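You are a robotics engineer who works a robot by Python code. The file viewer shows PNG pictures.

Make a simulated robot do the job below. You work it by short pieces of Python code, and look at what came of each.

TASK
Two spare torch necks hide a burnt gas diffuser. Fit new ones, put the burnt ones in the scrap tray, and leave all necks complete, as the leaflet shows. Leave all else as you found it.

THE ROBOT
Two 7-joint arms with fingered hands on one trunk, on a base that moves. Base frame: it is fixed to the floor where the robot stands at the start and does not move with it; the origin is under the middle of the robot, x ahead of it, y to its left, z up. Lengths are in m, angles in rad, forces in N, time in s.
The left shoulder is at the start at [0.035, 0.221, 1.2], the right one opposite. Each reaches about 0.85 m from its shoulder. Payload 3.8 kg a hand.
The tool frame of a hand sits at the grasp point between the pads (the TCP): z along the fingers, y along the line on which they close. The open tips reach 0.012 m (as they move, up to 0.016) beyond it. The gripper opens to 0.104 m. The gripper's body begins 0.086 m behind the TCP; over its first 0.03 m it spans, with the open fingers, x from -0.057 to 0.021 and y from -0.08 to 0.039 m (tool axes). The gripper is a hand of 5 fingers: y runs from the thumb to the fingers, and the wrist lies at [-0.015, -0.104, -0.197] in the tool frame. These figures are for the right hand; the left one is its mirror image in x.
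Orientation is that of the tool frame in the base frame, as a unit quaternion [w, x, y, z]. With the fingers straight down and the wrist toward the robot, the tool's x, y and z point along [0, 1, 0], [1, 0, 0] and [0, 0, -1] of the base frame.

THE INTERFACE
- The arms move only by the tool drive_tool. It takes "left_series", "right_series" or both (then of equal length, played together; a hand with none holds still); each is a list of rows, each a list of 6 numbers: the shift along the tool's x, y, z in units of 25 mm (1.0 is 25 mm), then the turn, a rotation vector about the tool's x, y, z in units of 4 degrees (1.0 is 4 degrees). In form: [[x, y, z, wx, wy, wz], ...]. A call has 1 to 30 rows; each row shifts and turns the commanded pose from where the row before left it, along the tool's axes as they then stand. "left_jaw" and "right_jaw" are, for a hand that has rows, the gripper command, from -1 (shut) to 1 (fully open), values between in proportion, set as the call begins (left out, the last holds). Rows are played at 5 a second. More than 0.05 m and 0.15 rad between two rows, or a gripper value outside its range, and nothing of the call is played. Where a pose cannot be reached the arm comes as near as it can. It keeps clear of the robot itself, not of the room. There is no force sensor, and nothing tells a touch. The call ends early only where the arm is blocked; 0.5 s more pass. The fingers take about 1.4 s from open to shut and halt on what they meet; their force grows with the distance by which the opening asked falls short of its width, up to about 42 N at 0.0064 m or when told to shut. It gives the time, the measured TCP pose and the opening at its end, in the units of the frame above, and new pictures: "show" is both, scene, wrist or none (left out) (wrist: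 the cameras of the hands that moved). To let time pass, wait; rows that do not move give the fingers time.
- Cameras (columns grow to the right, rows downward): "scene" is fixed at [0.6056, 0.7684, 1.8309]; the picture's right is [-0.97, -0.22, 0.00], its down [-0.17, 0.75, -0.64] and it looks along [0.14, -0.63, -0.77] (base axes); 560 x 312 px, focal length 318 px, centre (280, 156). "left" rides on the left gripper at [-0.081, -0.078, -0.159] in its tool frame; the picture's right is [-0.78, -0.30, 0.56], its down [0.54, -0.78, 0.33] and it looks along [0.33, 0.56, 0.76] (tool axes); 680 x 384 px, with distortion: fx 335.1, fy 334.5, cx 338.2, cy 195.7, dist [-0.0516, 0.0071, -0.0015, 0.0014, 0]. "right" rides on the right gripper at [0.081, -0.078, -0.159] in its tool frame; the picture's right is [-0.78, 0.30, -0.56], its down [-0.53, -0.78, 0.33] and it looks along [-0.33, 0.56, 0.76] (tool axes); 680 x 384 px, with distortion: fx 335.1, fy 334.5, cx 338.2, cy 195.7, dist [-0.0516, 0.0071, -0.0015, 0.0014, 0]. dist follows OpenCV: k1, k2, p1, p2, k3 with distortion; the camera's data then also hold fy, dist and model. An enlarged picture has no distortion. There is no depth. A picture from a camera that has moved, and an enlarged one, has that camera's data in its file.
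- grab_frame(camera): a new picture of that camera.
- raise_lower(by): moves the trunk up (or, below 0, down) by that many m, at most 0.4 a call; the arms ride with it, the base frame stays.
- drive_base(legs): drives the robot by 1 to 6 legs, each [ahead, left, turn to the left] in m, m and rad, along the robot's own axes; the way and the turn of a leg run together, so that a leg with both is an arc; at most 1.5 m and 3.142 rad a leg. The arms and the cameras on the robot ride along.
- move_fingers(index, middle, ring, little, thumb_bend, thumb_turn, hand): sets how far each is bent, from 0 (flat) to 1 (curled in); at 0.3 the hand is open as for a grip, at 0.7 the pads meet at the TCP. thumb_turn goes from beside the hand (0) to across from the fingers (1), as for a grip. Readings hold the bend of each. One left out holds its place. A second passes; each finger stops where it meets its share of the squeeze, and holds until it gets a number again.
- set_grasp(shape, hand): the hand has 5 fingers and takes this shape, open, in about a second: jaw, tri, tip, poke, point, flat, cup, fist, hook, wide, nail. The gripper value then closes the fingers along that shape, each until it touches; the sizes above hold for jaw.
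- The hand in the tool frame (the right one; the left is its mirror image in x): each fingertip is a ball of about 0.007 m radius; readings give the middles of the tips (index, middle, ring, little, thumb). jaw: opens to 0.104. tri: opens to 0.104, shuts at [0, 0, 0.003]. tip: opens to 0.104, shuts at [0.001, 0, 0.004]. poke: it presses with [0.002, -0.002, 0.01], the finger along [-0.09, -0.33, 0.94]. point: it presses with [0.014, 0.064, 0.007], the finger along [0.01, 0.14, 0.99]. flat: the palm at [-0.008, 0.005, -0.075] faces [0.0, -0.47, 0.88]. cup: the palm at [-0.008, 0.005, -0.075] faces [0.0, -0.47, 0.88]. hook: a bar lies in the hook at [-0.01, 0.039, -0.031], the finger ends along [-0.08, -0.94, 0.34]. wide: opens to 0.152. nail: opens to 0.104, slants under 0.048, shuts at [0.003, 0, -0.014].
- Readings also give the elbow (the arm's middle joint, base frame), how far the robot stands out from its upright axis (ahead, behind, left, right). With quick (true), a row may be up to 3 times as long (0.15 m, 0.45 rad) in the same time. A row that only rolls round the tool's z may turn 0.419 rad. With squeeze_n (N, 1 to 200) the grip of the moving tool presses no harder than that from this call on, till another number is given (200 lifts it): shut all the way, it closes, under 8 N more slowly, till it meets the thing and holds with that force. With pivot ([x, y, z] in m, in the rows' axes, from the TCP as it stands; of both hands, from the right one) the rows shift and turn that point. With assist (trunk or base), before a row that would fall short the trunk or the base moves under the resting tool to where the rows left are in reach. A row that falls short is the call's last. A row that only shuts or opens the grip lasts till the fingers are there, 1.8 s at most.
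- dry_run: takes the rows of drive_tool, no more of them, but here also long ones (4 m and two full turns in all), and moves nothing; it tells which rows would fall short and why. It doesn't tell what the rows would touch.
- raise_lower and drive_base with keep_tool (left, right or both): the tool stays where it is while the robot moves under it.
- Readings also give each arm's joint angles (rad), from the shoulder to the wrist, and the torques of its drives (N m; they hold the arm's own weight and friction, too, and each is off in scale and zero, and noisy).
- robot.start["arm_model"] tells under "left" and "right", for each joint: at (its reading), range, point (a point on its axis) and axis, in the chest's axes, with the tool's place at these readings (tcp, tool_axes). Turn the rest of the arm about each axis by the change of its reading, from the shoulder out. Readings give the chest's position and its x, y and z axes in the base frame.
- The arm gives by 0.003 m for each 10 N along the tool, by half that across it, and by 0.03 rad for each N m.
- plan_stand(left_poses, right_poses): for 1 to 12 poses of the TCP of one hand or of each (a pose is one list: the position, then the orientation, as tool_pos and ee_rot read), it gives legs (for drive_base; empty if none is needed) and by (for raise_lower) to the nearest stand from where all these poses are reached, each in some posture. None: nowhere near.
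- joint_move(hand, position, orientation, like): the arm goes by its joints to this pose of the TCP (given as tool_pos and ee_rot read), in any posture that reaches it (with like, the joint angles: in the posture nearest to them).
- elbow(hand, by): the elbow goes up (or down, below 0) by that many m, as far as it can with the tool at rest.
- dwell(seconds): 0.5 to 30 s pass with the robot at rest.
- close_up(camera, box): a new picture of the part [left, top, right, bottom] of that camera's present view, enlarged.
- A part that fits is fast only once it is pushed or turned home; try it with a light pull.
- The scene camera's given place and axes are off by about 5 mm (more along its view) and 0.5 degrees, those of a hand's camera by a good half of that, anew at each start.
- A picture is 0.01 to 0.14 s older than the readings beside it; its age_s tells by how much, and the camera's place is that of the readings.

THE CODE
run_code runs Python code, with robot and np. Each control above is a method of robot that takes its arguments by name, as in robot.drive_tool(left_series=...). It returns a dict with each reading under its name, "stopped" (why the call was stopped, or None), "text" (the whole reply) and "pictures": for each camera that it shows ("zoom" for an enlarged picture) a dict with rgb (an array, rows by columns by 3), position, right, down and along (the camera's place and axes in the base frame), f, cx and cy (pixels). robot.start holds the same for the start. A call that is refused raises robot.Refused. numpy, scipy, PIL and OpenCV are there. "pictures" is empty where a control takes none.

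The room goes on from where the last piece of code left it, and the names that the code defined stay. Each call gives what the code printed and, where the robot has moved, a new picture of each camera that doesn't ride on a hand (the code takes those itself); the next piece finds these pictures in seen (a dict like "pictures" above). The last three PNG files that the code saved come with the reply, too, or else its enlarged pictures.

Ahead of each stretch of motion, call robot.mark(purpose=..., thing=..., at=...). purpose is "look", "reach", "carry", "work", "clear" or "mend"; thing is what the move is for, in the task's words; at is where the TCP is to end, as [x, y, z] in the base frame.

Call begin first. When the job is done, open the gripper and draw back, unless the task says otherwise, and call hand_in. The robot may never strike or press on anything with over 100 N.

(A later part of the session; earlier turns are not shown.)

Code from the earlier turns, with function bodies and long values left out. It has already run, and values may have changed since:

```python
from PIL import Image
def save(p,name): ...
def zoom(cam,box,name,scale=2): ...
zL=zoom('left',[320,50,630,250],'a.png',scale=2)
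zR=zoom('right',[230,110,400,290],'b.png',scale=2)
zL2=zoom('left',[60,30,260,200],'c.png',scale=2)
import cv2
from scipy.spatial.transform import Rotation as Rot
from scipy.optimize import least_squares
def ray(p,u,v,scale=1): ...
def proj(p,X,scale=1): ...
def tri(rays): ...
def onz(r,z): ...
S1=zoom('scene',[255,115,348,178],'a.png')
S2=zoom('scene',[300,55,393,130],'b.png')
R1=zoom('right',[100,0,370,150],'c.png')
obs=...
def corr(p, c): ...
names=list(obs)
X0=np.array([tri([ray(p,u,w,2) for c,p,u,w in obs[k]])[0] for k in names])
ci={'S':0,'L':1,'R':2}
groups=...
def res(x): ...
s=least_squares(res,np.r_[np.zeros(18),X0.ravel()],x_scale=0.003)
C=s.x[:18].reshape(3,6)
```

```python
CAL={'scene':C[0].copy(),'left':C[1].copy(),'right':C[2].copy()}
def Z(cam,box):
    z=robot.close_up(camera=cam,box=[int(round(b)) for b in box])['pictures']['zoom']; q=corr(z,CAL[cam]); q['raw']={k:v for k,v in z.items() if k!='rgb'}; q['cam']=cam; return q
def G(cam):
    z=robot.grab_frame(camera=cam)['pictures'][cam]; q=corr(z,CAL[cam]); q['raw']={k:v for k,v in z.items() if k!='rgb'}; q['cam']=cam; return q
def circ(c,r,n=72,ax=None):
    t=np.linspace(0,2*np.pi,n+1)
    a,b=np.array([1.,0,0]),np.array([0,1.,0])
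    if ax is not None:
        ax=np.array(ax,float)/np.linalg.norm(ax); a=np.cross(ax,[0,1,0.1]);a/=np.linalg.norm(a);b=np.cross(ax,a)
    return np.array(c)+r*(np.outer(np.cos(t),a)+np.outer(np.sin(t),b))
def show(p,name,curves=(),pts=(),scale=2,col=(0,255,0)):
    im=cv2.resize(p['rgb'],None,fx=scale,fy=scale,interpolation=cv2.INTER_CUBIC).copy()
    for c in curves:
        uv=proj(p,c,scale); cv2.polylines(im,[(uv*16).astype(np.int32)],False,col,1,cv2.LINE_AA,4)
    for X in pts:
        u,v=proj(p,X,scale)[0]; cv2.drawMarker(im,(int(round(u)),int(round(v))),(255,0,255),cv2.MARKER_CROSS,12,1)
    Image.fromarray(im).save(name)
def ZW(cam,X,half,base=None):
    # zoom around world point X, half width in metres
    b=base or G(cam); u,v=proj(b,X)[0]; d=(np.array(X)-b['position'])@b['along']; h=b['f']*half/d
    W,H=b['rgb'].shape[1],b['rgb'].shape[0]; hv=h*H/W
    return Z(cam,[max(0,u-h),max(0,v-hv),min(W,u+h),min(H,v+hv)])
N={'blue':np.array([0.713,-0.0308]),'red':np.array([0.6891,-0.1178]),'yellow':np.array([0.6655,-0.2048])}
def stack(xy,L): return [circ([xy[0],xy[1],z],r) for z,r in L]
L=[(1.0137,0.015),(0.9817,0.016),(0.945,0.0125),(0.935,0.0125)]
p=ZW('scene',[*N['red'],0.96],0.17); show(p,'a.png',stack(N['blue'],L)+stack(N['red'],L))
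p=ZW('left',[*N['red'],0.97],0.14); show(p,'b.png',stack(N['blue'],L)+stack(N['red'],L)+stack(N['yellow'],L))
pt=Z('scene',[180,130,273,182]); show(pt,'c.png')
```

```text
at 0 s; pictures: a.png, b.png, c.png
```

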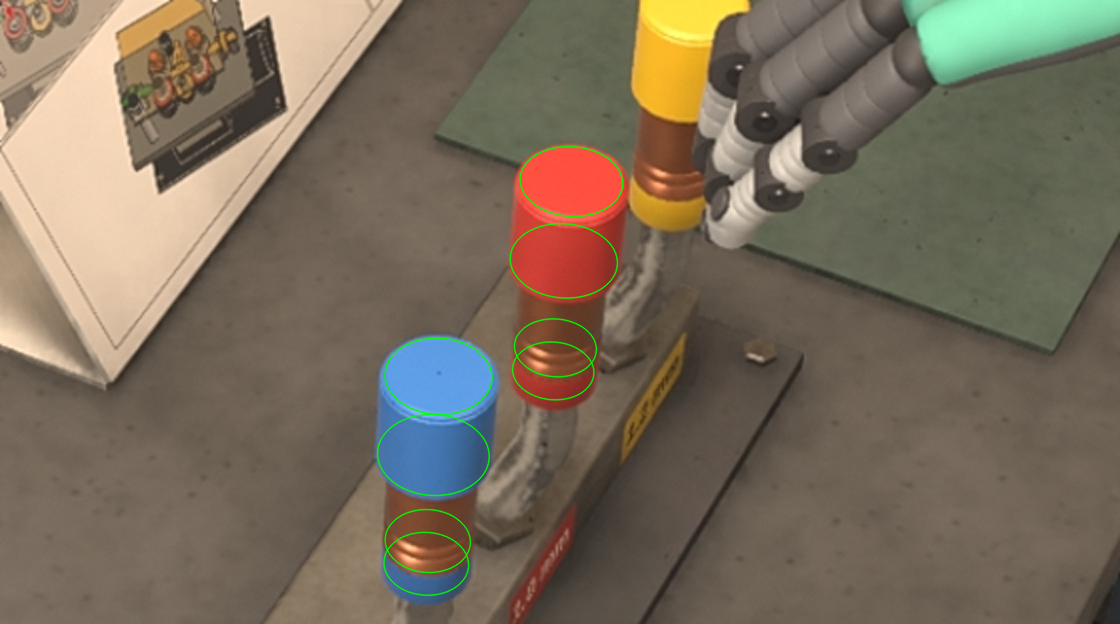

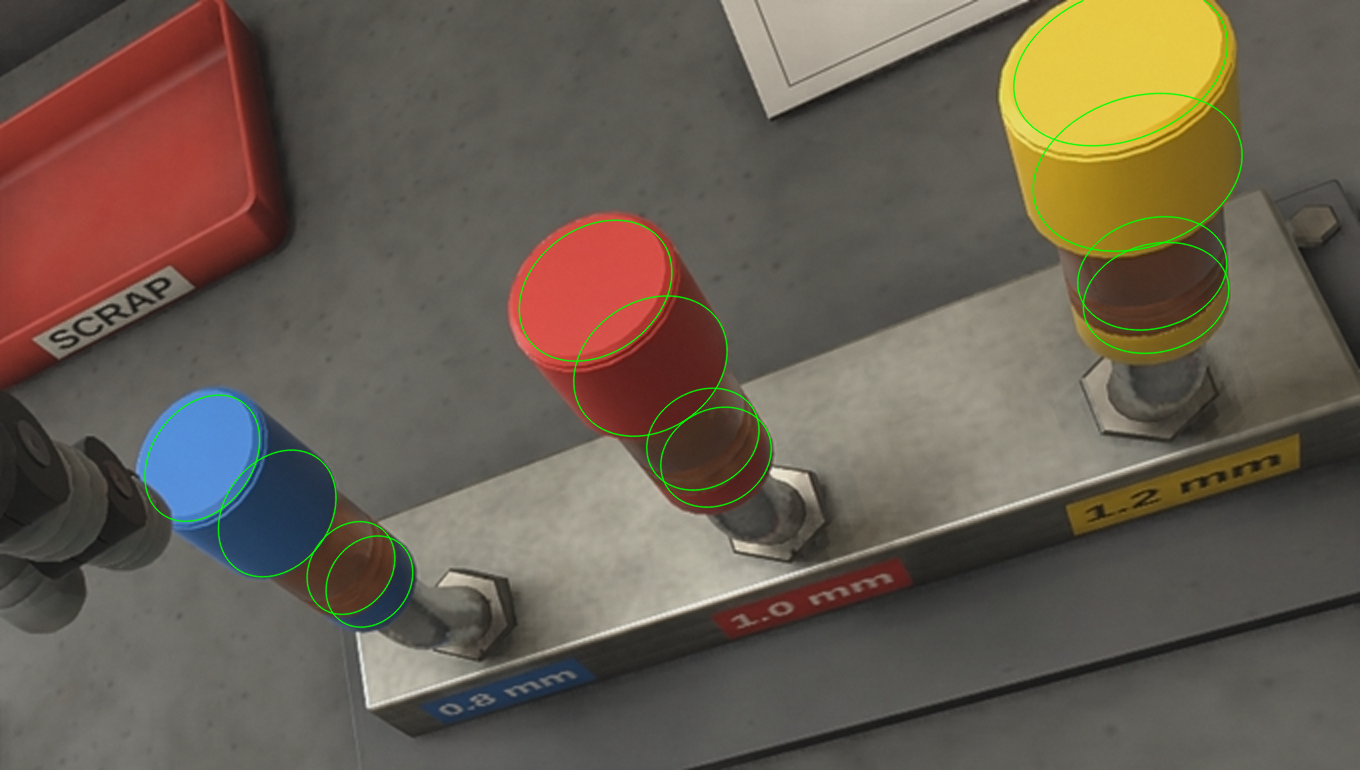

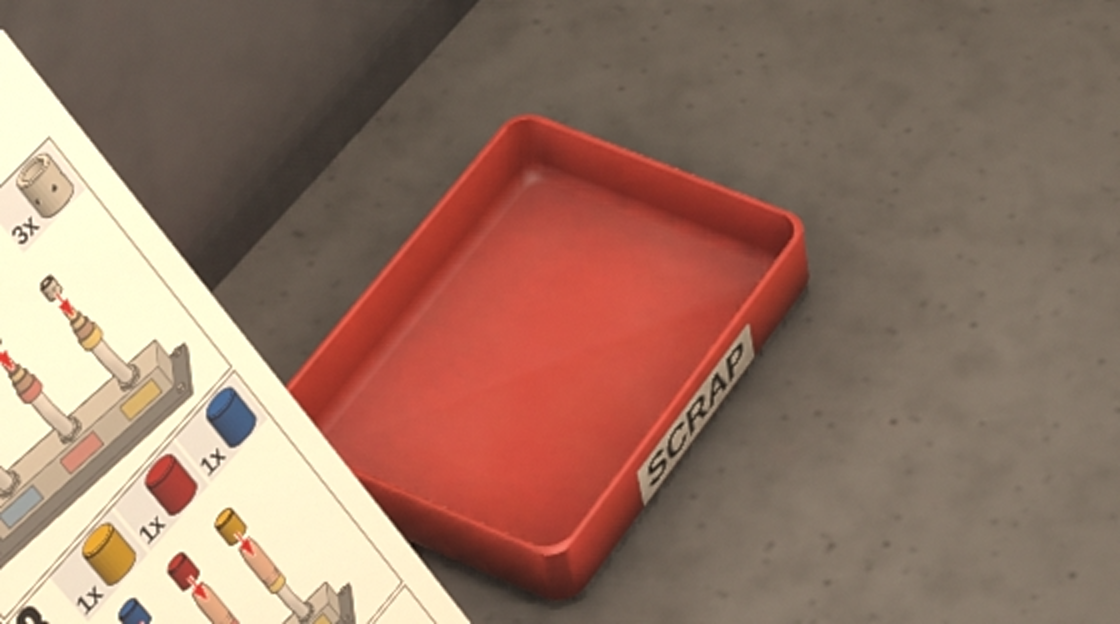

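```python
zLc=corr(zL,CAL['left']); zRc=corr(zR,CAL['right']); S1c=corr(S1,CAL['scene']); S2c=corr(S2,CAL['scene']); R1c=corr(R1,CAL['right'])
print('tray corner',tri([ray(pt,523,116,2),ray(zLc,178,69,2)]), tri([ray(pt,800,218,2),ray(zLc,212,232,2)]))
for uv in [(523,116),(800,218),(560,552)]: print(onz(ray(pt,*uv,2),0.848))
print('holes',[onz(ray(zRc,*uv,2),0.8333) for uv in [(720,119),(611,224),(479,352)]])
print('mat', onz(ray(S2c,487,60,2),0.8243), onz(ray(zRc,1070,430,2),0.8243))
sc=G('scene')
print('bench edge',[onz(ray(S1c,*uv,2),0.823) for uv in [(1119,255),(925,615)]])
print('bench edge',[onz(ray(sc,*uv),0.823) for uv in [(268,311),(383,90),(310,47),(245,105)]])
# leaflet 2 top corners
pl=Z('scene',[225,15,335,135]); show(pl,'a.png')
pr=G('right'); show(pr,'b.png'); show(sc,'c.png')
```

```text
tray corner (array([ 1.0476, -0.0539,  0.8523]), [0.00042589300404710374, 0.0004258930040472966]) (array([ 0.9402, -0.0307,  0.85  ]), [0.0009320703354955487, 0.0009320703354957397])
[ 1.0499 -0.0579  0.848 ]
[ 0.9417 -0.0333  0.848 ]
[0.9756 0.1181 0.848 ]
holes [array([ 0.6658, -0.5336,  0.8333]), array([ 0.5898, -0.5126,  0.8333]), array([ 0.5131, -0.4918,  0.8333])]
mat [ 0.6455 -0.75    0.8243] [ 0.6501 -0.749   0.8243]
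bench edge [array([ 0.4984, -0.1954,  0.823 ]), array([0.5589, 0.013 , 0.823 ])]
bench edge [array([0.7066, 0.5389, 0.823 ]), array([ 0.4018, -0.5624,  0.823 ]), array([ 0.8161, -0.8681,  0.823 ]), array([ 1.0352, -0.3125,  0.823 ])]
at 0 s; pictures: a.png, b.png, c.png
```

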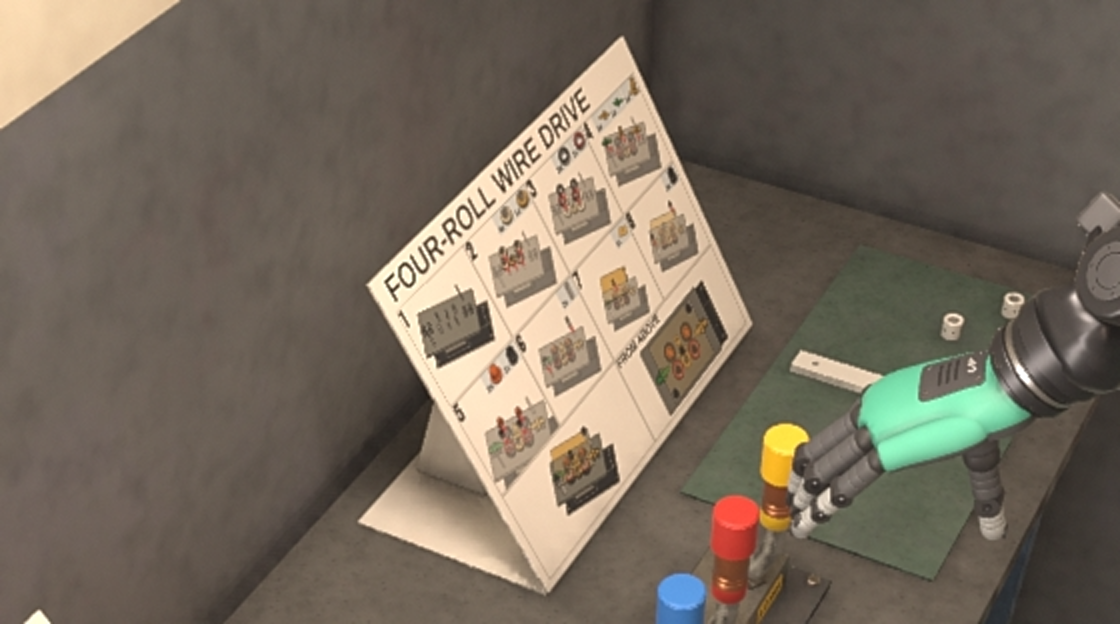

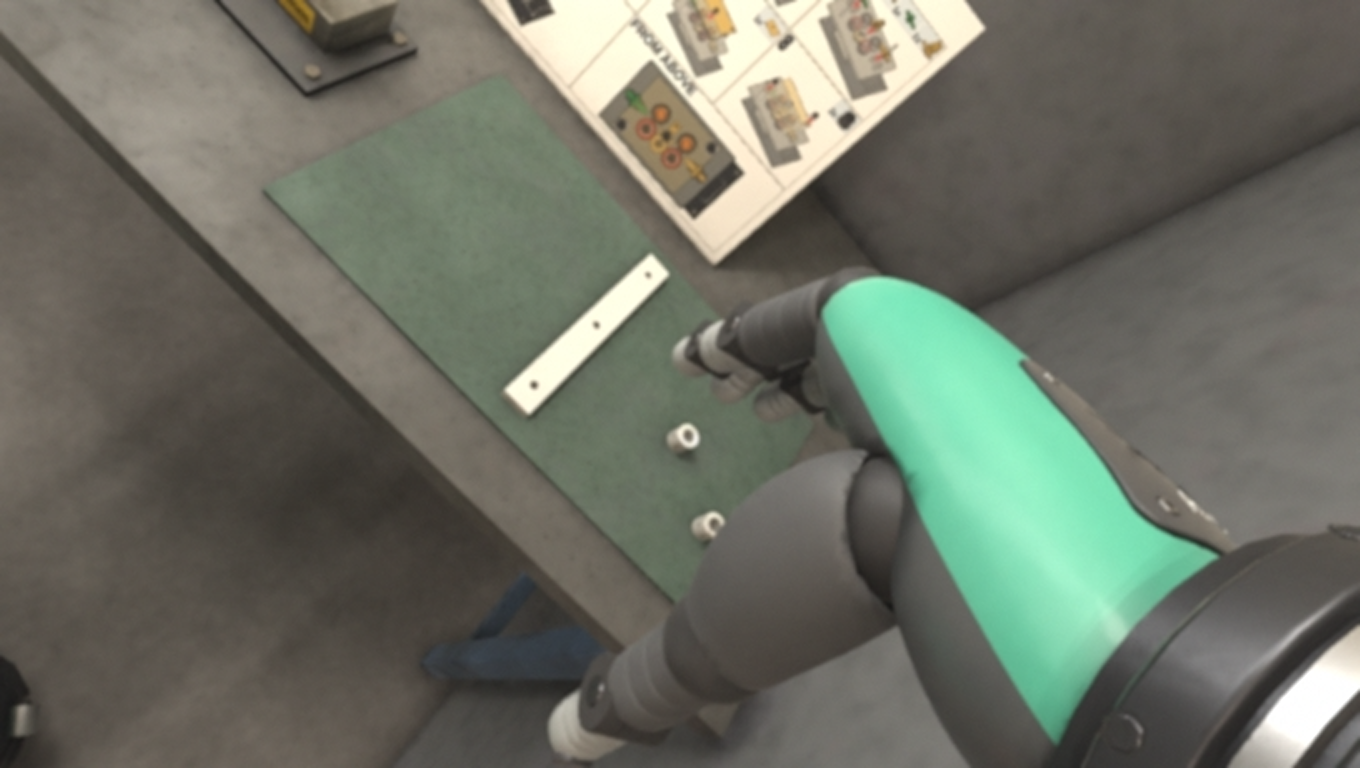

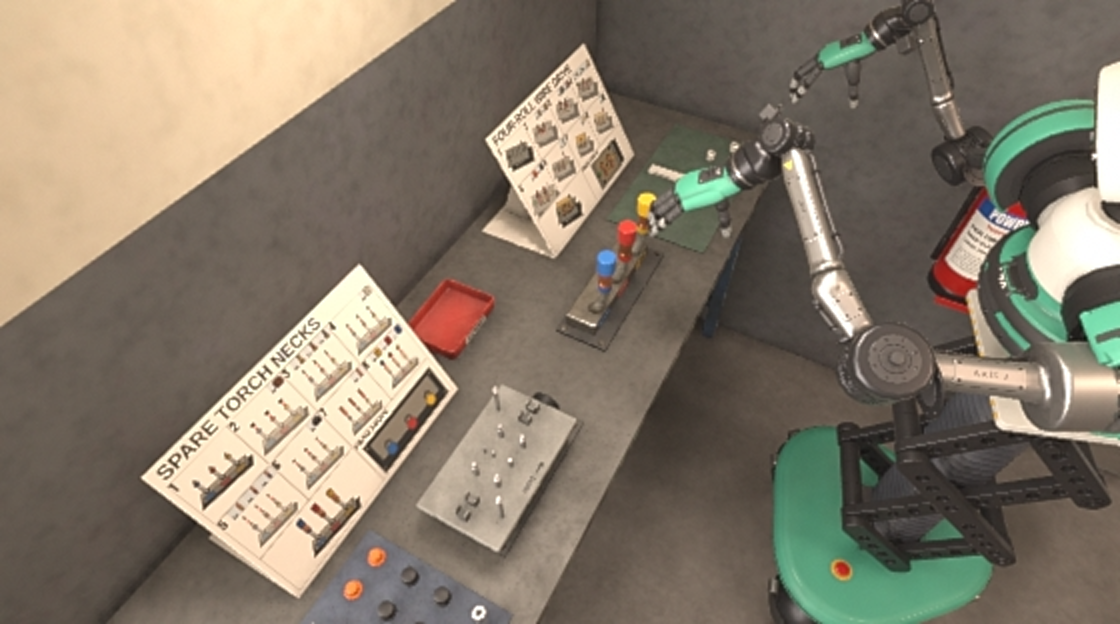

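```python
PSI=np.arctan2(-0.0475,0.174)
Fv=np.array([np.cos(PSI),np.sin(PSI),0]); Lv=np.array([-np.sin(PSI),np.cos(PSI),0]); UP=np.array([0,0,1.])
def B(f,l,z): return f*Fv+l*Lv+z*UP
def toB(X): X=np.array(X); return np.array([X[:2]@Fv[:2],X[:2]@Lv[:2],X[2] if len(X)>2 else 0])
R0=np.array([[0,1,0],[1,0,0],[0,0,-1.]]).T
def RD(yaw=0,pitch=0):
    # yaw relative to bench (deg), pitch: fingers lean forward (deg)
    return Rot.from_euler('z',PSI+np.radians(yaw)).as_matrix()@Rot.from_euler('y',-np.radians(pitch)).as_matrix()@R0
def q_of(R): x,y,z,w=Rot.from_matrix(R).as_quat(); return [w,x,y,z]
def R_of(q): return Rot.from_quat([q[1],q[2],q[3],q[0]]).as_matrix()
def pose(X,R): return [float(v) for v in list(X)+q_of(R)]
print(np.degrees(PSI))
for z in (0.15,0.25,0.35): print('base front',onz(ray(sc,775,520,2),z),onz(ray(sc,800,432,2),z))
print('leaf1 corner',toB(onz(ray(sc,457,388,2),0.826)))
print('leaf2 top',toB(tri([ray(pl,623,37,2),ray(pr,985,27,2)])[0]))
lf=G('left')
print('leaf1 top',toB(tri([ray(sc,359,266,2),ray(corr(zL2,CAL['left']),738,66,2)])[0]))
print('wall/floor',toB(onz(ray(sc,730,333,2),0)),toB(onz(ray(sc,830,380,2),0)), 'bench end',toB(onz(ray(pl,690,165,2),0.823)),toB(onz(ray(pl,1000,253,2),0.823)),toB(onz(ray(pr,722,740,2),0.823)))
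print('wire drive',[toB(onz(ray(sc,*uv,2),0.86)) for uv in [(503,385),(578,420)]])
rp=[pose([*N['blue'],0.96],RD()),pose([*N['blue'],1.1],RD()),pose([*N['yellow'],0.96],RD()),pose([0.488,-0.663,0.84],RD()),pose([0.543,-0.616,0.84],RD()),pose([0.59,-0.513,0.85],RD()),pose(B(0.76,-0.2,0.835),RD())]
lp=[pose([*N['blue'],0.96],RD()),pose([*N['yellow'],0.96],RD()),pose(B(0.95,0.29,0.86),RD(0,30))]
print(robot.plan_stand(right_poses=rp)['text'])
print(robot.plan_stand(right_poses=rp,left_poses=lp)['text'])
print(robot.plan_stand(right_poses=rp+[pose(B(0.95,0.27,0.86),RD(30,35))])['text'])
```

```text
-15.269049113557195
base front [ 0.2108 -0.0023  0.15  ] [ 0.1426 -0.2895  0.15  ]
base front [0.2344 0.0436 0.25  ] [ 0.1703 -0.2265  0.25  ]
base front [0.2581 0.0896 0.35  ] [ 0.1981 -0.1634  0.35  ]
leaf1 corner [0.8696 0.424  0.826 ]
leaf2 top [ 1.0116 -0.375   1.0864]
leaf1 top [1.0171 0.426  1.0845]
wall/floor [ 0.5265 -0.6265  0.    ] [ 0.1603 -0.5895 -0.    ] bench end [ 1.0434 -0.6127  0.823 ] [ 0.688  -0.6091  0.823 ] [ 0.5328 -0.6155  0.823 ]
wire drive [array([0.783 , 0.3961, 0.86  ]), array([0.6304, 0.3971, 0.86  ])]
legs: [[0.225, 0.0, 0.0]]
by: 0.0
legs: [[0.3, 0.0, 0.0], [0.0, 0.0, -0.262]]
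by: 0.0
legs: [[0.15, 0.0, 0.0], [0.0, 0.0, 0.262]]
by: -0.2
at 0 s; pictures: scene
```

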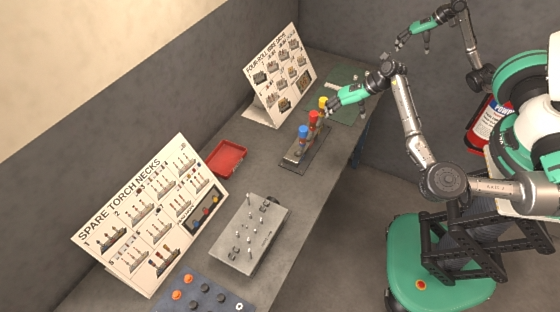

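```python
AM=robot.start['arm_model']
def fk(h,q,pts=False):
    m=AM[h]; R=np.eye(3); t=np.zeros(3); P=[]
    for i in range(7):
        a=np.array(m['axis'][i]); a/=np.linalg.norm(a); p=np.array(m['point'][i]); P.append(R@p+t)
        Ri=Rot.from_rotvec(a*(q[i]-m['at'][i])).as_matrix()
        t=R@(p-Ri@p)+t; R=R@Ri
    Rt=np.array(m['tool_axes']).T
    return (R@np.array(m['tcp'])+t, R@Rt,np.array(P)) if pts else (R@np.array(m['tcp'])+t, R@Rt)
cp0=np.array(robot.start['chest position']); cR0=np.array(robot.start['chest axes']).T
for h in ('left','right'):
    t,R=fk(h,robot.start[h+'_joint angles']); print(cp0+cR0@t, (cR0@R).round(3))
def ik(h,X,R,cp,cR,q0=None,w=0.02):
    m=AM[h]; rg=np.array(m['range']); q0=np.array(q0 if q0 is not None else m['at']); mid=rg.mean(1); half=(rg[:,1]-rg[:,0])/2
    def f(q):
        t,Rr=fk(h,q); return np.r_[(cp+cR@t-X)*10,Rot.from_matrix((cR@Rr)@R.T).as_rotvec(),w*((q-mid)/half)**3]
    s=least_squares(f,np.clip(q0,rg[:,0]+1e-3,rg[:,1]-1e-3),bounds=(rg[:,0],rg[:,1]))
    t,Rr,P=fk(h,s.x,True)
    return s.x,np.linalg.norm(cp+cR@t-X),np.min(np.minimum(s.x-rg[:,0],rg[:,1]-s.x)),cp+cR@P[3]
def chest_at(f,l,hd=0,dz=0):
    Rz=Rot.from_euler('z',PSI+np.radians(hd)).as_matrix(); return B(f,l,dz)+Rz@cp0,Rz@cR0
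T={'right':[('blue',[*N['blue'],0.96],RD()),('blueH',[*N['blue'],1.1],RD()),('yel',[*N['yellow'],0.96],RD()),('yelH',[*N['yellow'],1.1],RD()),('d2',[0.488,-0.663,0.84],RD()),('d1',[0.543,-0.616,0.84],RD()),('hole',[0.59,-0.513,0.85],RD()),('matfar',B(0.76,-0.2,0.835),RD()),('matnear',B(0.62,-0.2,0.835),RD()),('tray',B(0.95,0.27,0.87),RD(35,35))],
'left':[('blue',[*N['blue'],0.96],RD()),('yel',[*N['yellow'],0.96],RD()),('tray0',B(0.95,0.29,0.86),RD(0,0)),('tray',B(0.95,0.29,0.86),RD(0,30))]}
for f,l in [(0.24,0.06),(0.29,0.08)]:
    cp,cR=chest_at(f,l); print('stand',f,l)
    for h in T:
        for n,X,R in T[h]:
            q,e,mg,el=ik(h,np.array(X),R,cp,cR); print(h,n,q.round(2),round(e,4),round(mg,2),toB(el).round(2))
```

```text
[ 0.5801 -0.0417  1.1052] [[-0.002  1.     0.   ]
 [ 1.     0.002  0.   ]
 [ 0.     0.    -1.   ]]
[ 0.3496 -0.4938  1.0948] [[ 0.     1.     0.001]
 [ 1.    -0.     0.002]
 [ 0.002  0.001 -1.   ]]
stand 0.24 0.06
right blue [ 1.7   0.17 -1.73  1.76  0.93 -1.46  1.68] 0.0 0.55 [ 0.57 -0.18  1.21]
right blueH [ 2.07  0.17 -1.68  1.72  1.32 -1.46  1.58] 0.0 0.55 [ 0.54 -0.18  1.32]
right yel [ 1.53  0.81 -1.58  2.17  0.8  -1.42  1.43] 0.0 0.34 [ 0.5  -0.35  1.17]
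right yelH [ 1.99  0.79 -1.61  2.13  1.25 -1.47  1.36] 0.0 0.38 [ 0.49 -0.35  1.27]
right d2 [-0.21  0.82  0.57  1.58  1.1  -1.1  -0.42] 0.0 0.9 [ 0.24 -0.39  1.01]
right d1 [-0.17  0.92  0.34  1.66  1.04 -1.   -0.15] 0.0 0.85 [ 0.26 -0.4   1.03]
right hole [ 0.37  1.49 -0.69  1.91  0.94 -0.65  0.67] 0.0 0.6 [ 0.31 -0.45  1.17]
right matfar [ 0.76  1.06 -0.99  1.86  0.64 -0.99  0.87] 0.0 0.65 [ 0.39 -0.4   1.08]
right matnear [ 0.3   1.42 -0.8   2.34  0.41 -0.95  1.21] 0.0 0.17 [ 0.31 -0.45  1.14]
right tray [ 1.2  -0.4  -1.37  0.2  -1.13 -0.08  2.24] 0.0211 0.0 [ 0.51 -0.02  1.09]
left blue [ 1.5   0.87 -1.55  2.2   0.79 -1.41  1.39] 0.0 0.32 [0.48 0.48 1.17]
left yel [ 1.7   0.22 -1.73  1.81  0.92 -1.45  1.68] 0.0 0.55 [0.57 0.32 1.21]
left tray0 [ 1.19  0.44 -1.04  0.86  0.81 -0.91  0.4 ] 0.0 0.82 [0.53 0.38 1.09]
left tray [ 0.76  0.55 -0.76  1.27  0.01 -0.54  0.89] 0.0 0.96 [0.45 0.42 1.01]
stand 0.29 0.08
right blue [ 1.78  0.22 -1.79  1.97  0.97 -1.49  1.84] 0.0 0.52 [ 0.62 -0.18  1.23]
right blueH [ 2.15  0.24 -1.69  1.94  1.38 -1.48  1.71] 0.0 0.53 [ 0.58 -0.18  1.34]
right yel [ 1.52  0.93 -1.59  2.37  0.77 -1.47  1.49] 0.0 0.14 [ 0.52 -0.36  1.17]
right yelH [ 2.03  0.92 -1.6   2.33  1.28 -1.51  1.42] 0.0 0.19 [ 0.51 -0.36  1.27]
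right d2 [-0.29  0.7   0.76  1.62  1.1  -1.2  -0.56] 0.0 0.81 [ 0.27 -0.35  1.  ]
right d1 [-0.26  0.72  0.59  1.74  1.01 -1.14 -0.33] 0.0 0.77 [ 0.28 -0.35  1.  ]
right hole [-0.3   0.76  0.39  2.02  0.81 -1.12  0.07] 0.0 0.49 [ 0.27 -0.35  1.  ]
right matfar [ 0.58  1.22 -0.89  2.03  0.61 -0.95  0.94] 0.0 0.48 [ 0.4  -0.41  1.1 ]
right matnear [-0.54  0.48  0.21  2.46  0.36 -1.19  0.26] 0.0 0.05 [ 0.2  -0.28  0.98]
right tray [ 1.11 -0.1  -1.35  0.78 -0.16 -0.28  1.22] 0.0 0.3 [ 0.57 -0.08  1.06]
left blue [ 1.58  0.84 -1.65  2.34  0.79 -1.48  1.56] 0.0 0.17 [0.54 0.5  1.18]
left yel [ 1.78  0.14 -1.79  1.9   0.98 -1.49  1.84] 0.0 0.51 [0.62 0.31 1.23]
left tray0 [ 1.1   0.61 -1.08  1.24  0.73 -1.    0.63] 0.0 1.0 [0.55 0.45 1.08]
left tray [ 0.58  0.59 -0.67  1.53 -0.08 -0.66  0.92] 0.0 0.98 [0.46 0.45 0.99]
at 0 s; pictures: none, as the robot has not moved
```

```python
CAMT={'left':(np.array([-0.081,-0.078,-0.159]),np.array([[-0.78,-0.30,0.56],[0.54,-0.78,0.33],[0.33,0.56,0.76]]).T),
      'right':(np.array([0.081,-0.078,-0.159]),np.array([[-0.78,0.30,-0.56],[-0.53,-0.78,0.33],[-0.33,0.56,0.76]]).T)}
def fakecam(h,X,R):
    t,Rc=CAMT[h]; M=R@Rc; return dict(position=X+R@t,right=M[:,0],down=M[:,1],along=M[:,2],f=335.,cx=338.,cy=196.)
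poly=np.array([(0,265),(75,240),(165,170),(215,140),(255,135),(335,160),(335,185),(300,205),(260,228),(305,260),(335,305),(398,355),(398,384),(0,384)],np.int32)
cp,cR=chest_at(0.24,0.06)
import itertools
cands=[]
for yaw,pit,f,l,z in itertools.product([-100,-85,-70,-55,-40],[0,15,30,45],[0.7,0.75,0.8,0.85,0.9],[0.3,0.34,0.38],[0.95,1.0,1.05]):
    R=RD(yaw,pit); X=B(f,l,z); c=fakecam('left',X,R)
    P=np.array([[*N[k],zz] for k in N for zz in (0.95,1.02)]); uv=proj(c,P)
    m=min(min(u,680-u,v,384-v,-cv2.pointPolygonTest(poly,(float(u),float(v)),True)) for u,v in uv)
    if m<12: continue
    d=toB(c['position'])-toB([*N['red'],0.975]); az=np.degrees(np.arctan2(d[0],d[1])); el=np.degrees(np.arctan2(d[2],np.hypot(d[0],d[1])))
    cands.append((yaw,pit,f,l,z,round(m),round(az),round(el),round(np.linalg.norm(d),2)))
cands.sort(key=lambda c:-c[6]+c[7]*0.3)
for c in cands[:25]:
    q,e,mg,el=ik('left',B(*c[2:5]),RD(*c[:2]),cp,cR); print(c,round(e,3),round(mg,2),toB(el).round(2),q.round(2))
o,d=ray(sc,1000,190,2); t=(-0.53-o@Lv)/(d@Lv); print('extinguisher',toB(o+t*d))
o,d=ray(sc,950,295,2); t=(-0.53-o@Lv)/(d@Lv); print('extinguisher',toB(o+t*d))
```

```text
(-100, 45, 0.9, 0.3, 1.0, 46, 20, 11, np.float64(0.45)) 0.018 0.16 [0.55 0.38 1.15] [ 1.38  0.4  -0.42  0.19  1.82 -1.65 -1.83]
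(-100, 45, 0.9, 0.34, 1.0, 55, 19, 10, np.float64(0.48)) 0.021 0.16 [0.54 0.4  1.15] [ 1.38  0.45 -0.43  0.19  1.82 -1.65 -1.85]
(-100, 45, 0.9, 0.38, 0.95, 23, 17, 4, np.float64(0.52)) 0.025 0.16 [0.53 0.41 1.14] [ 1.31  0.5  -0.44  0.19  1.81 -1.58 -1.96]
(-100, 45, 0.9, 0.3, 1.05, 91, 20, 17, np.float64(0.46)) 0.017 0.16 [0.55 0.38 1.17] [ 1.45  0.4  -0.39  0.19  1.81 -1.69 -1.75]
(-100, 45, 0.9, 0.38, 1.0, 62, 17, 9, np.float64(0.52)) 0.023 0.16 [0.53 0.41 1.16] [ 1.38  0.51 -0.44  0.19  1.83 -1.64 -1.88]
(-100, 45, 0.9, 0.34, 1.05, 97, 19, 16, np.float64(0.49)) 0.02 0.16 [0.54 0.4  1.17] [ 1.45  0.46 -0.43  0.19  1.84 -1.69 -1.78]
(-100, 30, 0.9, 0.3, 1.05, 48, 21, 23, np.float64(0.45)) 0.014 0.16 [0.55 0.37 1.19] [ 1.54  0.38 -0.62  0.19  1.76 -1.69 -1.77]
(-100, 45, 0.85, 0.3, 0.95, 36, 14, 4, np.float64(0.43)) 0.012 0.16 [0.54 0.38 1.13] [ 1.28  0.4  -0.4   0.19  1.8  -1.77 -1.9 ]
(-100, 45, 0.9, 0.38, 1.05, 99, 17, 14, np.float64(0.53)) 0.022 0.16 [0.54 0.42 1.17] [ 1.45  0.52 -0.46  0.19  1.86 -1.68 -1.8 ]
(-100, 30, 0.9, 0.34, 1.05, 48, 19, 21, np.float64(0.49)) 0.016 0.16 [0.55 0.39 1.19] [ 1.55  0.44 -0.65  0.19  1.78 -1.69 -1.81]
(-100, 30, 0.9, 0.38, 1.05, 48, 18, 19, np.float64(0.52)) 0.019 0.16 [0.54 0.4  1.2 ] [ 1.55  0.5  -0.67  0.19  1.78 -1.68 -1.85]
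(-100, 45, 0.85, 0.34, 0.95, 46, 13, 4, np.float64(0.46)) 0.015 0.16 [0.53 0.4  1.13] [ 1.28  0.47 -0.42  0.19  1.81 -1.77 -1.93]
(-100, 45, 0.85, 0.38, 0.95, 53, 12, 4, np.float64(0.5)) 0.018 0.16 [0.53 0.42 1.13] [ 1.29  0.53 -0.45  0.19  1.84 -1.76 -1.95]
(-100, 45, 0.85, 0.3, 1.0, 83, 14, 11, np.float64(0.43)) 0.01 0.16 [0.54 0.39 1.15] [ 1.36  0.41 -0.4   0.19  1.82 -1.83 -1.82]
(-100, 45, 0.85, 0.34, 1.0, 87, 13, 10, np.float64(0.47)) 0.013 0.16 [0.54 0.4  1.15] [ 1.36  0.48 -0.43  0.19  1.85 -1.83 -1.84]
(-85, 45, 0.9, 0.38, 1.0, 14, 13, 10, np.float64(0.49)) 0.015 0.16 [0.53 0.42 1.15] [ 1.34  0.51 -0.25  0.19  1.74 -1.6  -1.79]
(-100, 45, 0.85, 0.38, 1.0, 91, 12, 9, np.float64(0.51)) 0.016 0.16 [0.53 0.42 1.15] [ 1.36  0.54 -0.44  0.19  1.85 -1.83 -1.87]
(-100, 30, 0.85, 0.3, 1.0, 42, 14, 17, np.float64(0.42)) 0.007 0.16 [0.55 0.37 1.17] [ 1.45  0.39 -0.62  0.2   1.78 -1.82 -1.83]
(-100, 45, 0.85, 0.3, 1.05, 118, 14, 17, np.float64(0.44)) 0.009 0.13 [0.55 0.39 1.17] [ 1.43  0.41 -0.41  0.19  1.84 -1.87 -1.73]
(-85, 45, 0.9, 0.34, 1.05, 32, 14, 17, np.float64(0.46)) 0.01 0.16 [0.54 0.4  1.17] [ 1.42  0.45 -0.23  0.19  1.72 -1.65 -1.69]
(-85, 45, 0.9, 0.38, 1.05, 56, 13, 15, np.float64(0.5)) 0.013 0.16 [0.53 0.42 1.17] [ 1.42  0.52 -0.25  0.19  1.73 -1.64 -1.71]
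(-100, 30, 0.85, 0.34, 1.0, 42, 13, 16, np.float64(0.46)) 0.009 0.16 [0.55 0.39 1.17] [ 1.45  0.45 -0.66  0.2   1.8  -1.82 -1.87]
(-100, 45, 0.85, 0.34, 1.05, 111, 13, 16, np.float64(0.48)) 0.012 0.13 [0.54 0.4  1.17] [ 1.44  0.48 -0.43  0.19  1.86 -1.88 -1.76]
(-100, 30, 0.85, 0.38, 1.0, 42, 12, 14, np.float64(0.5)) 0.012 0.16 [0.54 0.41 1.17] [ 1.46  0.51 -0.68  0.19  1.8  -1.82 -1.91]
(-100, 45, 0.85, 0.38, 1.05, 106, 12, 15, np.float64(0.52)) 0.015 0.14 [0.53 0.42 1.17] [ 1.44  0.55 -0.46  0.19  1.88 -1.87 -1.79]
extinguisher [ 0.0573 -0.53    0.9061]
extinguisher [ 0.0181 -0.53    0.5747]
at 0 s; pictures: none, as the robot has not moved
```

```python
cands=[]
for yaw,pit,f,l,z in itertools.product([-85,-70,-55,-40,-25],[0,15,30,45],[0.6,0.65,0.7,0.75,0.8],[0.3,0.34],[0.95,1.0,1.05]):
    R=RD(yaw,pit); X=B(f,l,z); c=fakecam('left',X,R)
    P=np.array([[*N[k],zz] for k in N for zz in (0.95,1.02)]); uv=proj(c,P)
    m=min(min(u,680-u,v,384-v,-cv2.pointPolygonTest(poly,(float(u),float(v)),True)) for u,v in uv)
    if m<15: continue
    d=toB(c['position'])-toB([*N['red'],0.975]); az=np.degrees(np.arctan2(d[0],d[1])); el=np.degrees(np.arctan2(d[2],np.hypot(d[0],d[1])))
    cands.append((yaw,pit,f,l,z,round(m),round(az),round(el),round(float(np.linalg.norm(d)),2)))
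cands.sort(key=lambda c:-c[0]*0.7+c[1]*0.7+c[7]*0.5)
for c in cands[:25]:
    q,e,mg,el=ik('left',B(*c[2:5]),RD(*c[:2]),cp,cR); print(c,round(e,3),round(mg,2),toB(el).round(2),q.round(2))
```

```text
(-25, 45, 0.6, 0.3, 1.05, 38, -51, 20, 0.39) 0.008 0.0 [0.11 0.51 1.11] [ 2.06  2.33 -2.27  2.51  2.43 -0.33 -1.29]
(-40, 30, 0.6, 0.3, 1.05, 32, -45, 25, 0.41) 0.001 0.0 [0.2  0.46 0.98] [-0.33  0.58  0.69  2.51  1.51 -1.19 -0.45]
(-55, 15, 0.6, 0.3, 1.05, 16, -39, 30, 0.42) 0.0 0.15 [0.25 0.54 1.06] [-0.24  1.01  0.6   2.36  1.72 -1.26 -0.45]
(-40, 45, 0.6, 0.34, 1.0, 34, -41, 11, 0.43) 0.0 0.19 [0.22 0.55 1.3 ] [ 0.67  2.05 -1.33  2.33  0.92  0.68  0.34]
(-40, 45, 0.6, 0.3, 1.0, 50, -45, 12, 0.4) 0.0 0.09 [0.23 0.56 1.29] [ 0.64  2.01 -1.29  2.42  1.08  0.6   0.15]
(-40, 45, 0.65, 0.3, 1.0, 25, -39, 13, 0.37) 0.0 0.21 [0.26 0.57 1.26] [ 0.59  1.87 -1.12  2.3   1.09  0.49  0.22]
(-55, 30, 0.6, 0.34, 1.0, 25, -35, 16, 0.44) 0.0 0.29 [0.18 0.56 1.17] [ 1.87  2.   -2.    2.22  2.47 -0.73 -1.31]
(-55, 30, 0.6, 0.3, 1.0, 30, -39, 17, 0.41) 0.0 0.2 [0.2  0.56 1.18] [ 1.79  1.95 -1.97  2.32  2.43 -0.59 -1.25]
(-40, 45, 0.6, 0.34, 1.05, 69, -41, 17, 0.44) 0.0 0.12 [0.12 0.51 1.12] [ 2.06  2.31 -2.13  2.4   2.47 -0.56 -1.29]
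(-55, 30, 0.65, 0.3, 1.0, 17, -33, 19, 0.38) 0.0 0.3 [0.25 0.57 1.19] [ 1.66  1.75 -1.83  2.17  2.56 -0.53 -1.3 ]
(-40, 45, 0.6, 0.3, 1.05, 86, -45, 19, 0.41) 0.0 0.02 [0.13 0.52 1.13] [ 2.03  2.26 -2.17  2.5   2.4  -0.42 -1.24]
(-40, 45, 0.65, 0.34, 1.05, 48, -35, 19, 0.41) 0.0 0.24 [0.22 0.56 1.27] [ 0.88  1.99 -1.25  2.28  0.72  0.49  0.7 ]
(-40, 45, 0.65, 0.3, 1.05, 66, -39, 20, 0.38) 0.0 0.14 [0.23 0.56 1.27] [ 0.85  1.95 -1.2   2.37  0.92  0.38  0.49]
(-55, 30, 0.6, 0.34, 1.05, 49, -35, 22, 0.46) 0.0 0.26 [0.18 0.56 1.17] [ 1.92  2.02 -1.87  2.26  2.42 -0.81 -1.12]
(-40, 45, 0.7, 0.3, 1.05, 26, -32, 22, 0.35) 0.0 0.29 [0.27 0.57 1.24] [ 0.7   1.78 -0.97  2.22  0.84  0.31  0.61]
(-55, 30, 0.6, 0.3, 1.05, 29, -39, 24, 0.43) 0.0 0.16 [0.22 0.49 1.  ] [-0.27  0.71  0.65  2.35  1.78 -1.25 -0.67]
(-55, 30, 0.65, 0.34, 1.05, 38, -30, 24, 0.43) 0.0 0.35 [0.23 0.57 1.19] [ 1.82  1.82 -1.81  2.11  2.51 -0.73 -1.17]
(-55, 30, 0.7, 0.34, 1.05, 16, -23, 25, 0.41) 0.0 0.26 [0.28 0.57 1.2 ] [ 1.48  1.64 -1.5   1.95  2.6  -0.7  -1.22]
(-55, 45, 0.6, 0.3, 0.95, 36, -39, 4, 0.41) 0.0 0.36 [0.28 0.57 1.25] [ 0.37  1.82 -1.07  2.15  0.64  0.75  0.47]
(-55, 45, 0.6, 0.34, 0.95, 52, -35, 4, 0.45) 0.0 0.01 [0.17 0.53 1.09] [ 2.31  2.17 -2.55  2.05  2.6  -0.85 -1.69]
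(-55, 45, 0.65, 0.34, 0.95, 28, -30, 4, 0.42) 0.003 0.0 [0.23 0.56 1.14] [ 2.25  1.88 -2.57  1.98  2.86 -0.68 -1.82]
(-55, 30, 0.65, 0.3, 1.05, 54, -33, 26, 0.4) 0.0 0.31 [0.24 0.57 1.19] [ 1.72  1.78 -1.73  2.2   2.45 -0.61 -1.08]
(-55, 45, 0.65, 0.3, 0.95, 37, -33, 5, 0.39) 0.0 0.49 [0.29 0.57 1.21] [ 0.31  1.68 -0.88  2.02  0.48  0.67  0.68]
(-55, 30, 0.7, 0.3, 1.05, 32, -26, 27, 0.38) 0.0 0.35 [0.3  0.57 1.2 ] [ 1.27  1.61 -1.28  2.04  2.52 -0.59 -1.11]
(-70, 15, 0.65, 0.34, 1.05, 22, -25, 28, 0.44) 0.0 0.5 [0.29 0.57 1.21] [ 1.23  1.61 -1.12  1.96  2.36 -1.05 -1.08]
at 0 s; pictures: none, as the robot has not moved
```

```python
ST={'r':robot.start}
def upd(r):
    ST['r']=r
    if r.get('stopped'): print('STOPPED:',r['stopped'])
    return r
def cur(h): r=ST['r']; return np.array(r[h+'_tool_pos']),R_of(np.array(r[h+'_ee_rot'])/np.linalg.norm(r[h+'_ee_rot']))
def rep(h):
    r=ST['r']; X,R=cur(h); print(h,'t',r['time'],'pos',X,'B',toB(X),'rot',np.degrees(Rot.from_matrix(RD().T@R).as_rotvec()).round(2),'w',r[h+'_width'],'q',r[h+'_joint angles'])
tg=B(0.24,0.06,0)[:2]-np.array([0.0021,0]); w=PSI-0.002
V=np.array([[np.sin(w)/w,-(1-np.cos(w))/w],[(1-np.cos(w))/w,np.sin(w)/w]]); v=np.linalg.solve(V,tg); print(v,w)
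robot.mark(purpose='reach',thing='torch necks',at=[float(x) for x in B(0.589,-0.434,1.093)])
r=upd(robot.drive_base(legs=[[float(v[0]),float(v[1]),float(w)]])); print(r['text'])
L1=G('left'); R1n=G('right'); show(L1,'a.png'); show(R1n,'b.png')
```

```text
[0.2445 0.0276] -0.2684951806802946
time: 3.0
left_tool_pos: [0.797, -0.1979, 1.1029]
left_ee_rot: [-0.001, 0.794, 0.608, -0.001]
left_width: 0.1038
left_shape: jaw
left_bend: [0.3, 0.3, 0.3, 0.3, 0.3, 0.97]
left_fingertips: [[-0.006, 0.0578, 0.0024], [0.0113, 0.0589, 0.0038], [0.0279, 0.0601, 0.0007], [0.0427, 0.0574, -0.0186], [-0.0006, -0.0594, 0.0023]]
left_joint angles: [1.531, 0.154, -1.103, 1.388, 0.761, -1.67, 1.005]
left_joint torques: [16.23, 0.51, 6.56, 0.99, -0.76, 0.32, -0.12]
left_elbow: [0.623, 0.1391, 1.1746]
right_tool_pos: [0.4563, -0.5733, 1.0934]
right_ee_rot: [-0.001, 0.794, 0.607, -0.001]
right_width: 0.1036
right_shape: jaw
right_bend: [0.3, 0.3, 0.3, 0.3, 0.3, 0.97]
right_fingertips: [[0.006, 0.0582, 0.0032], [-0.011, 0.0589, 0.0044], [-0.0282, 0.0584, -0.0001], [-0.0431, 0.0564, -0.0194], [-0.0005, -0.0585, 0.0018]]
right_joint angles: [0.089, 0.86, 0.885, 2.077, 1.119, -1.908, -0.077]
right_joint torques: [6.69, 8.72, 5.07, 1.67, 0.18, 0.94, -0.12]
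right_elbow: [0.1773, -0.4641, 1.0247]
trunk travel left (down, up): [-0.275, 0.181]
robot x, y, heading: [0.2488, -0.0064, -0.269]
stands out: [0.657, 0.392, 0.313, 0.556]
chest position: [0.2442, -0.0046, 1.2026]
chest axes: [[0.9612, -0.2612, -0.0887], [0.2623, 0.965, 0.0003], [0.0855, -0.0235, 0.9961]]
at 3 s; pictures: scene, a.png, b.png
```

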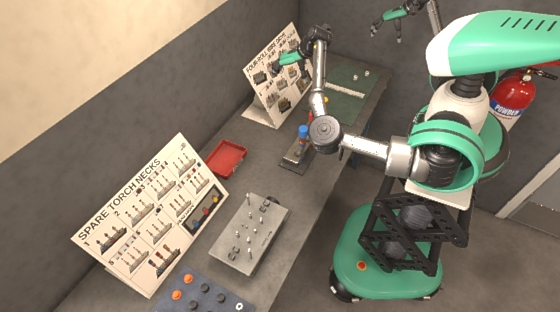

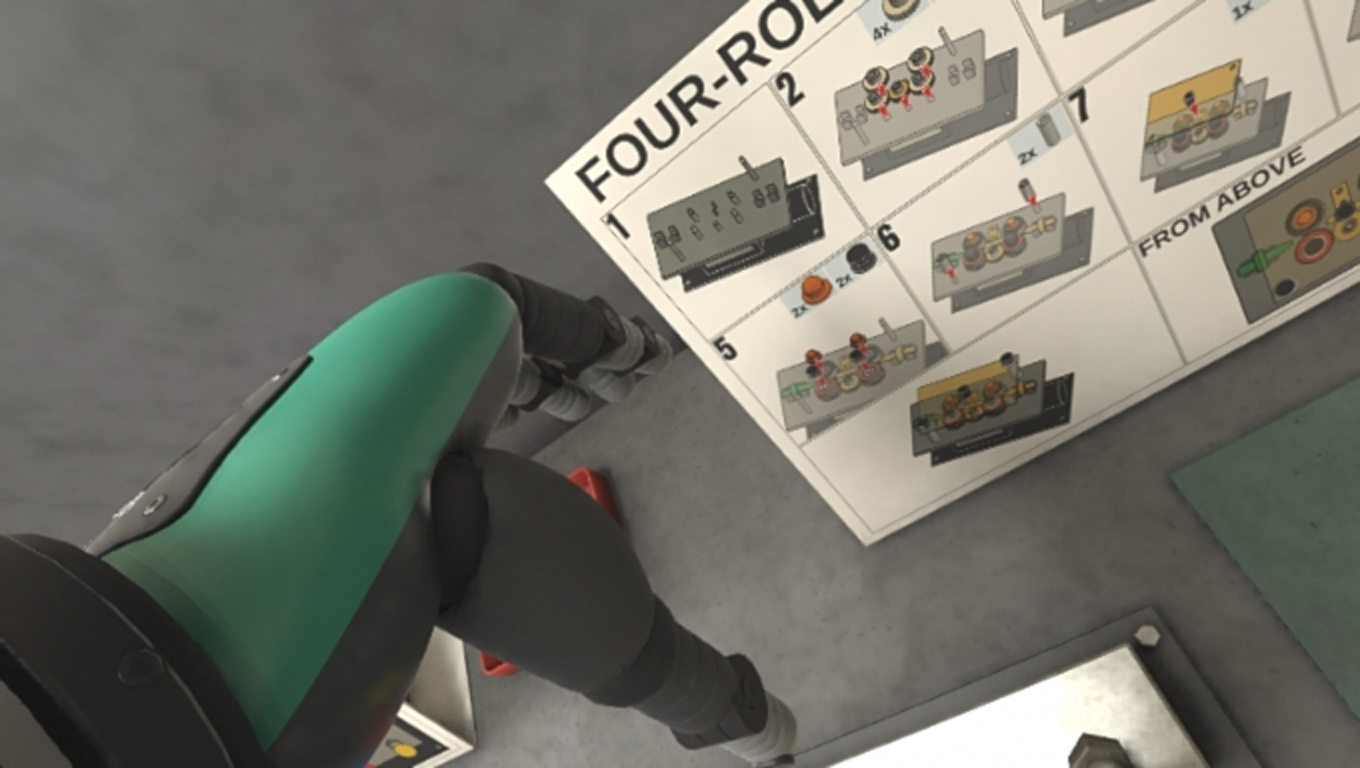

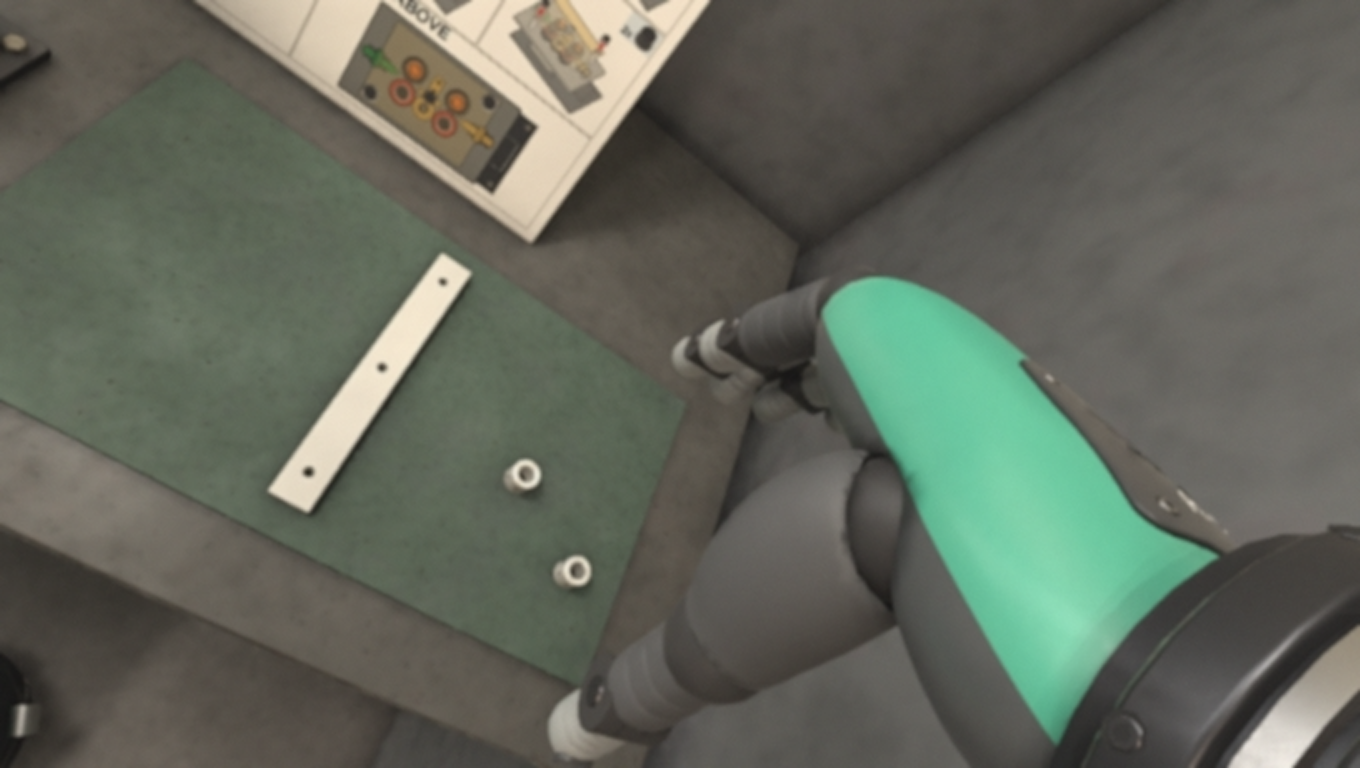

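```python
D={'d1':np.array([0.543,-0.616]),'d2':np.array([0.4878,-0.6626])}
H3=[np.array([0.6658,-0.5336]),np.array([0.5898,-0.5126]),np.array([0.5131,-0.4918])]
Ld=[(0.8448,0.009),(0.8448,0.005),(0.8243,0.009)]
Rd=ZW('right',[0.515,-0.64,0.835],0.085); show(Rd,'a.png',stack(D['d1'],Ld)+stack(D['d2'],Ld))
Rs=ZW('right',[0.59,-0.513,0.833],0.18); show(Rs,'b.png',[circ([*h,0.8333],0.003) for h in H3])
Sd=ZW('scene',[0.56,-0.57,0.835],0.25); show(Sd,'c.png',[circ([*h,0.8333],0.003) for h in H3]+stack(D['d1'],Ld)+stack(D['d2'],Ld))
```

```text
at 3 s; pictures: a.png, b.png, c.png
```

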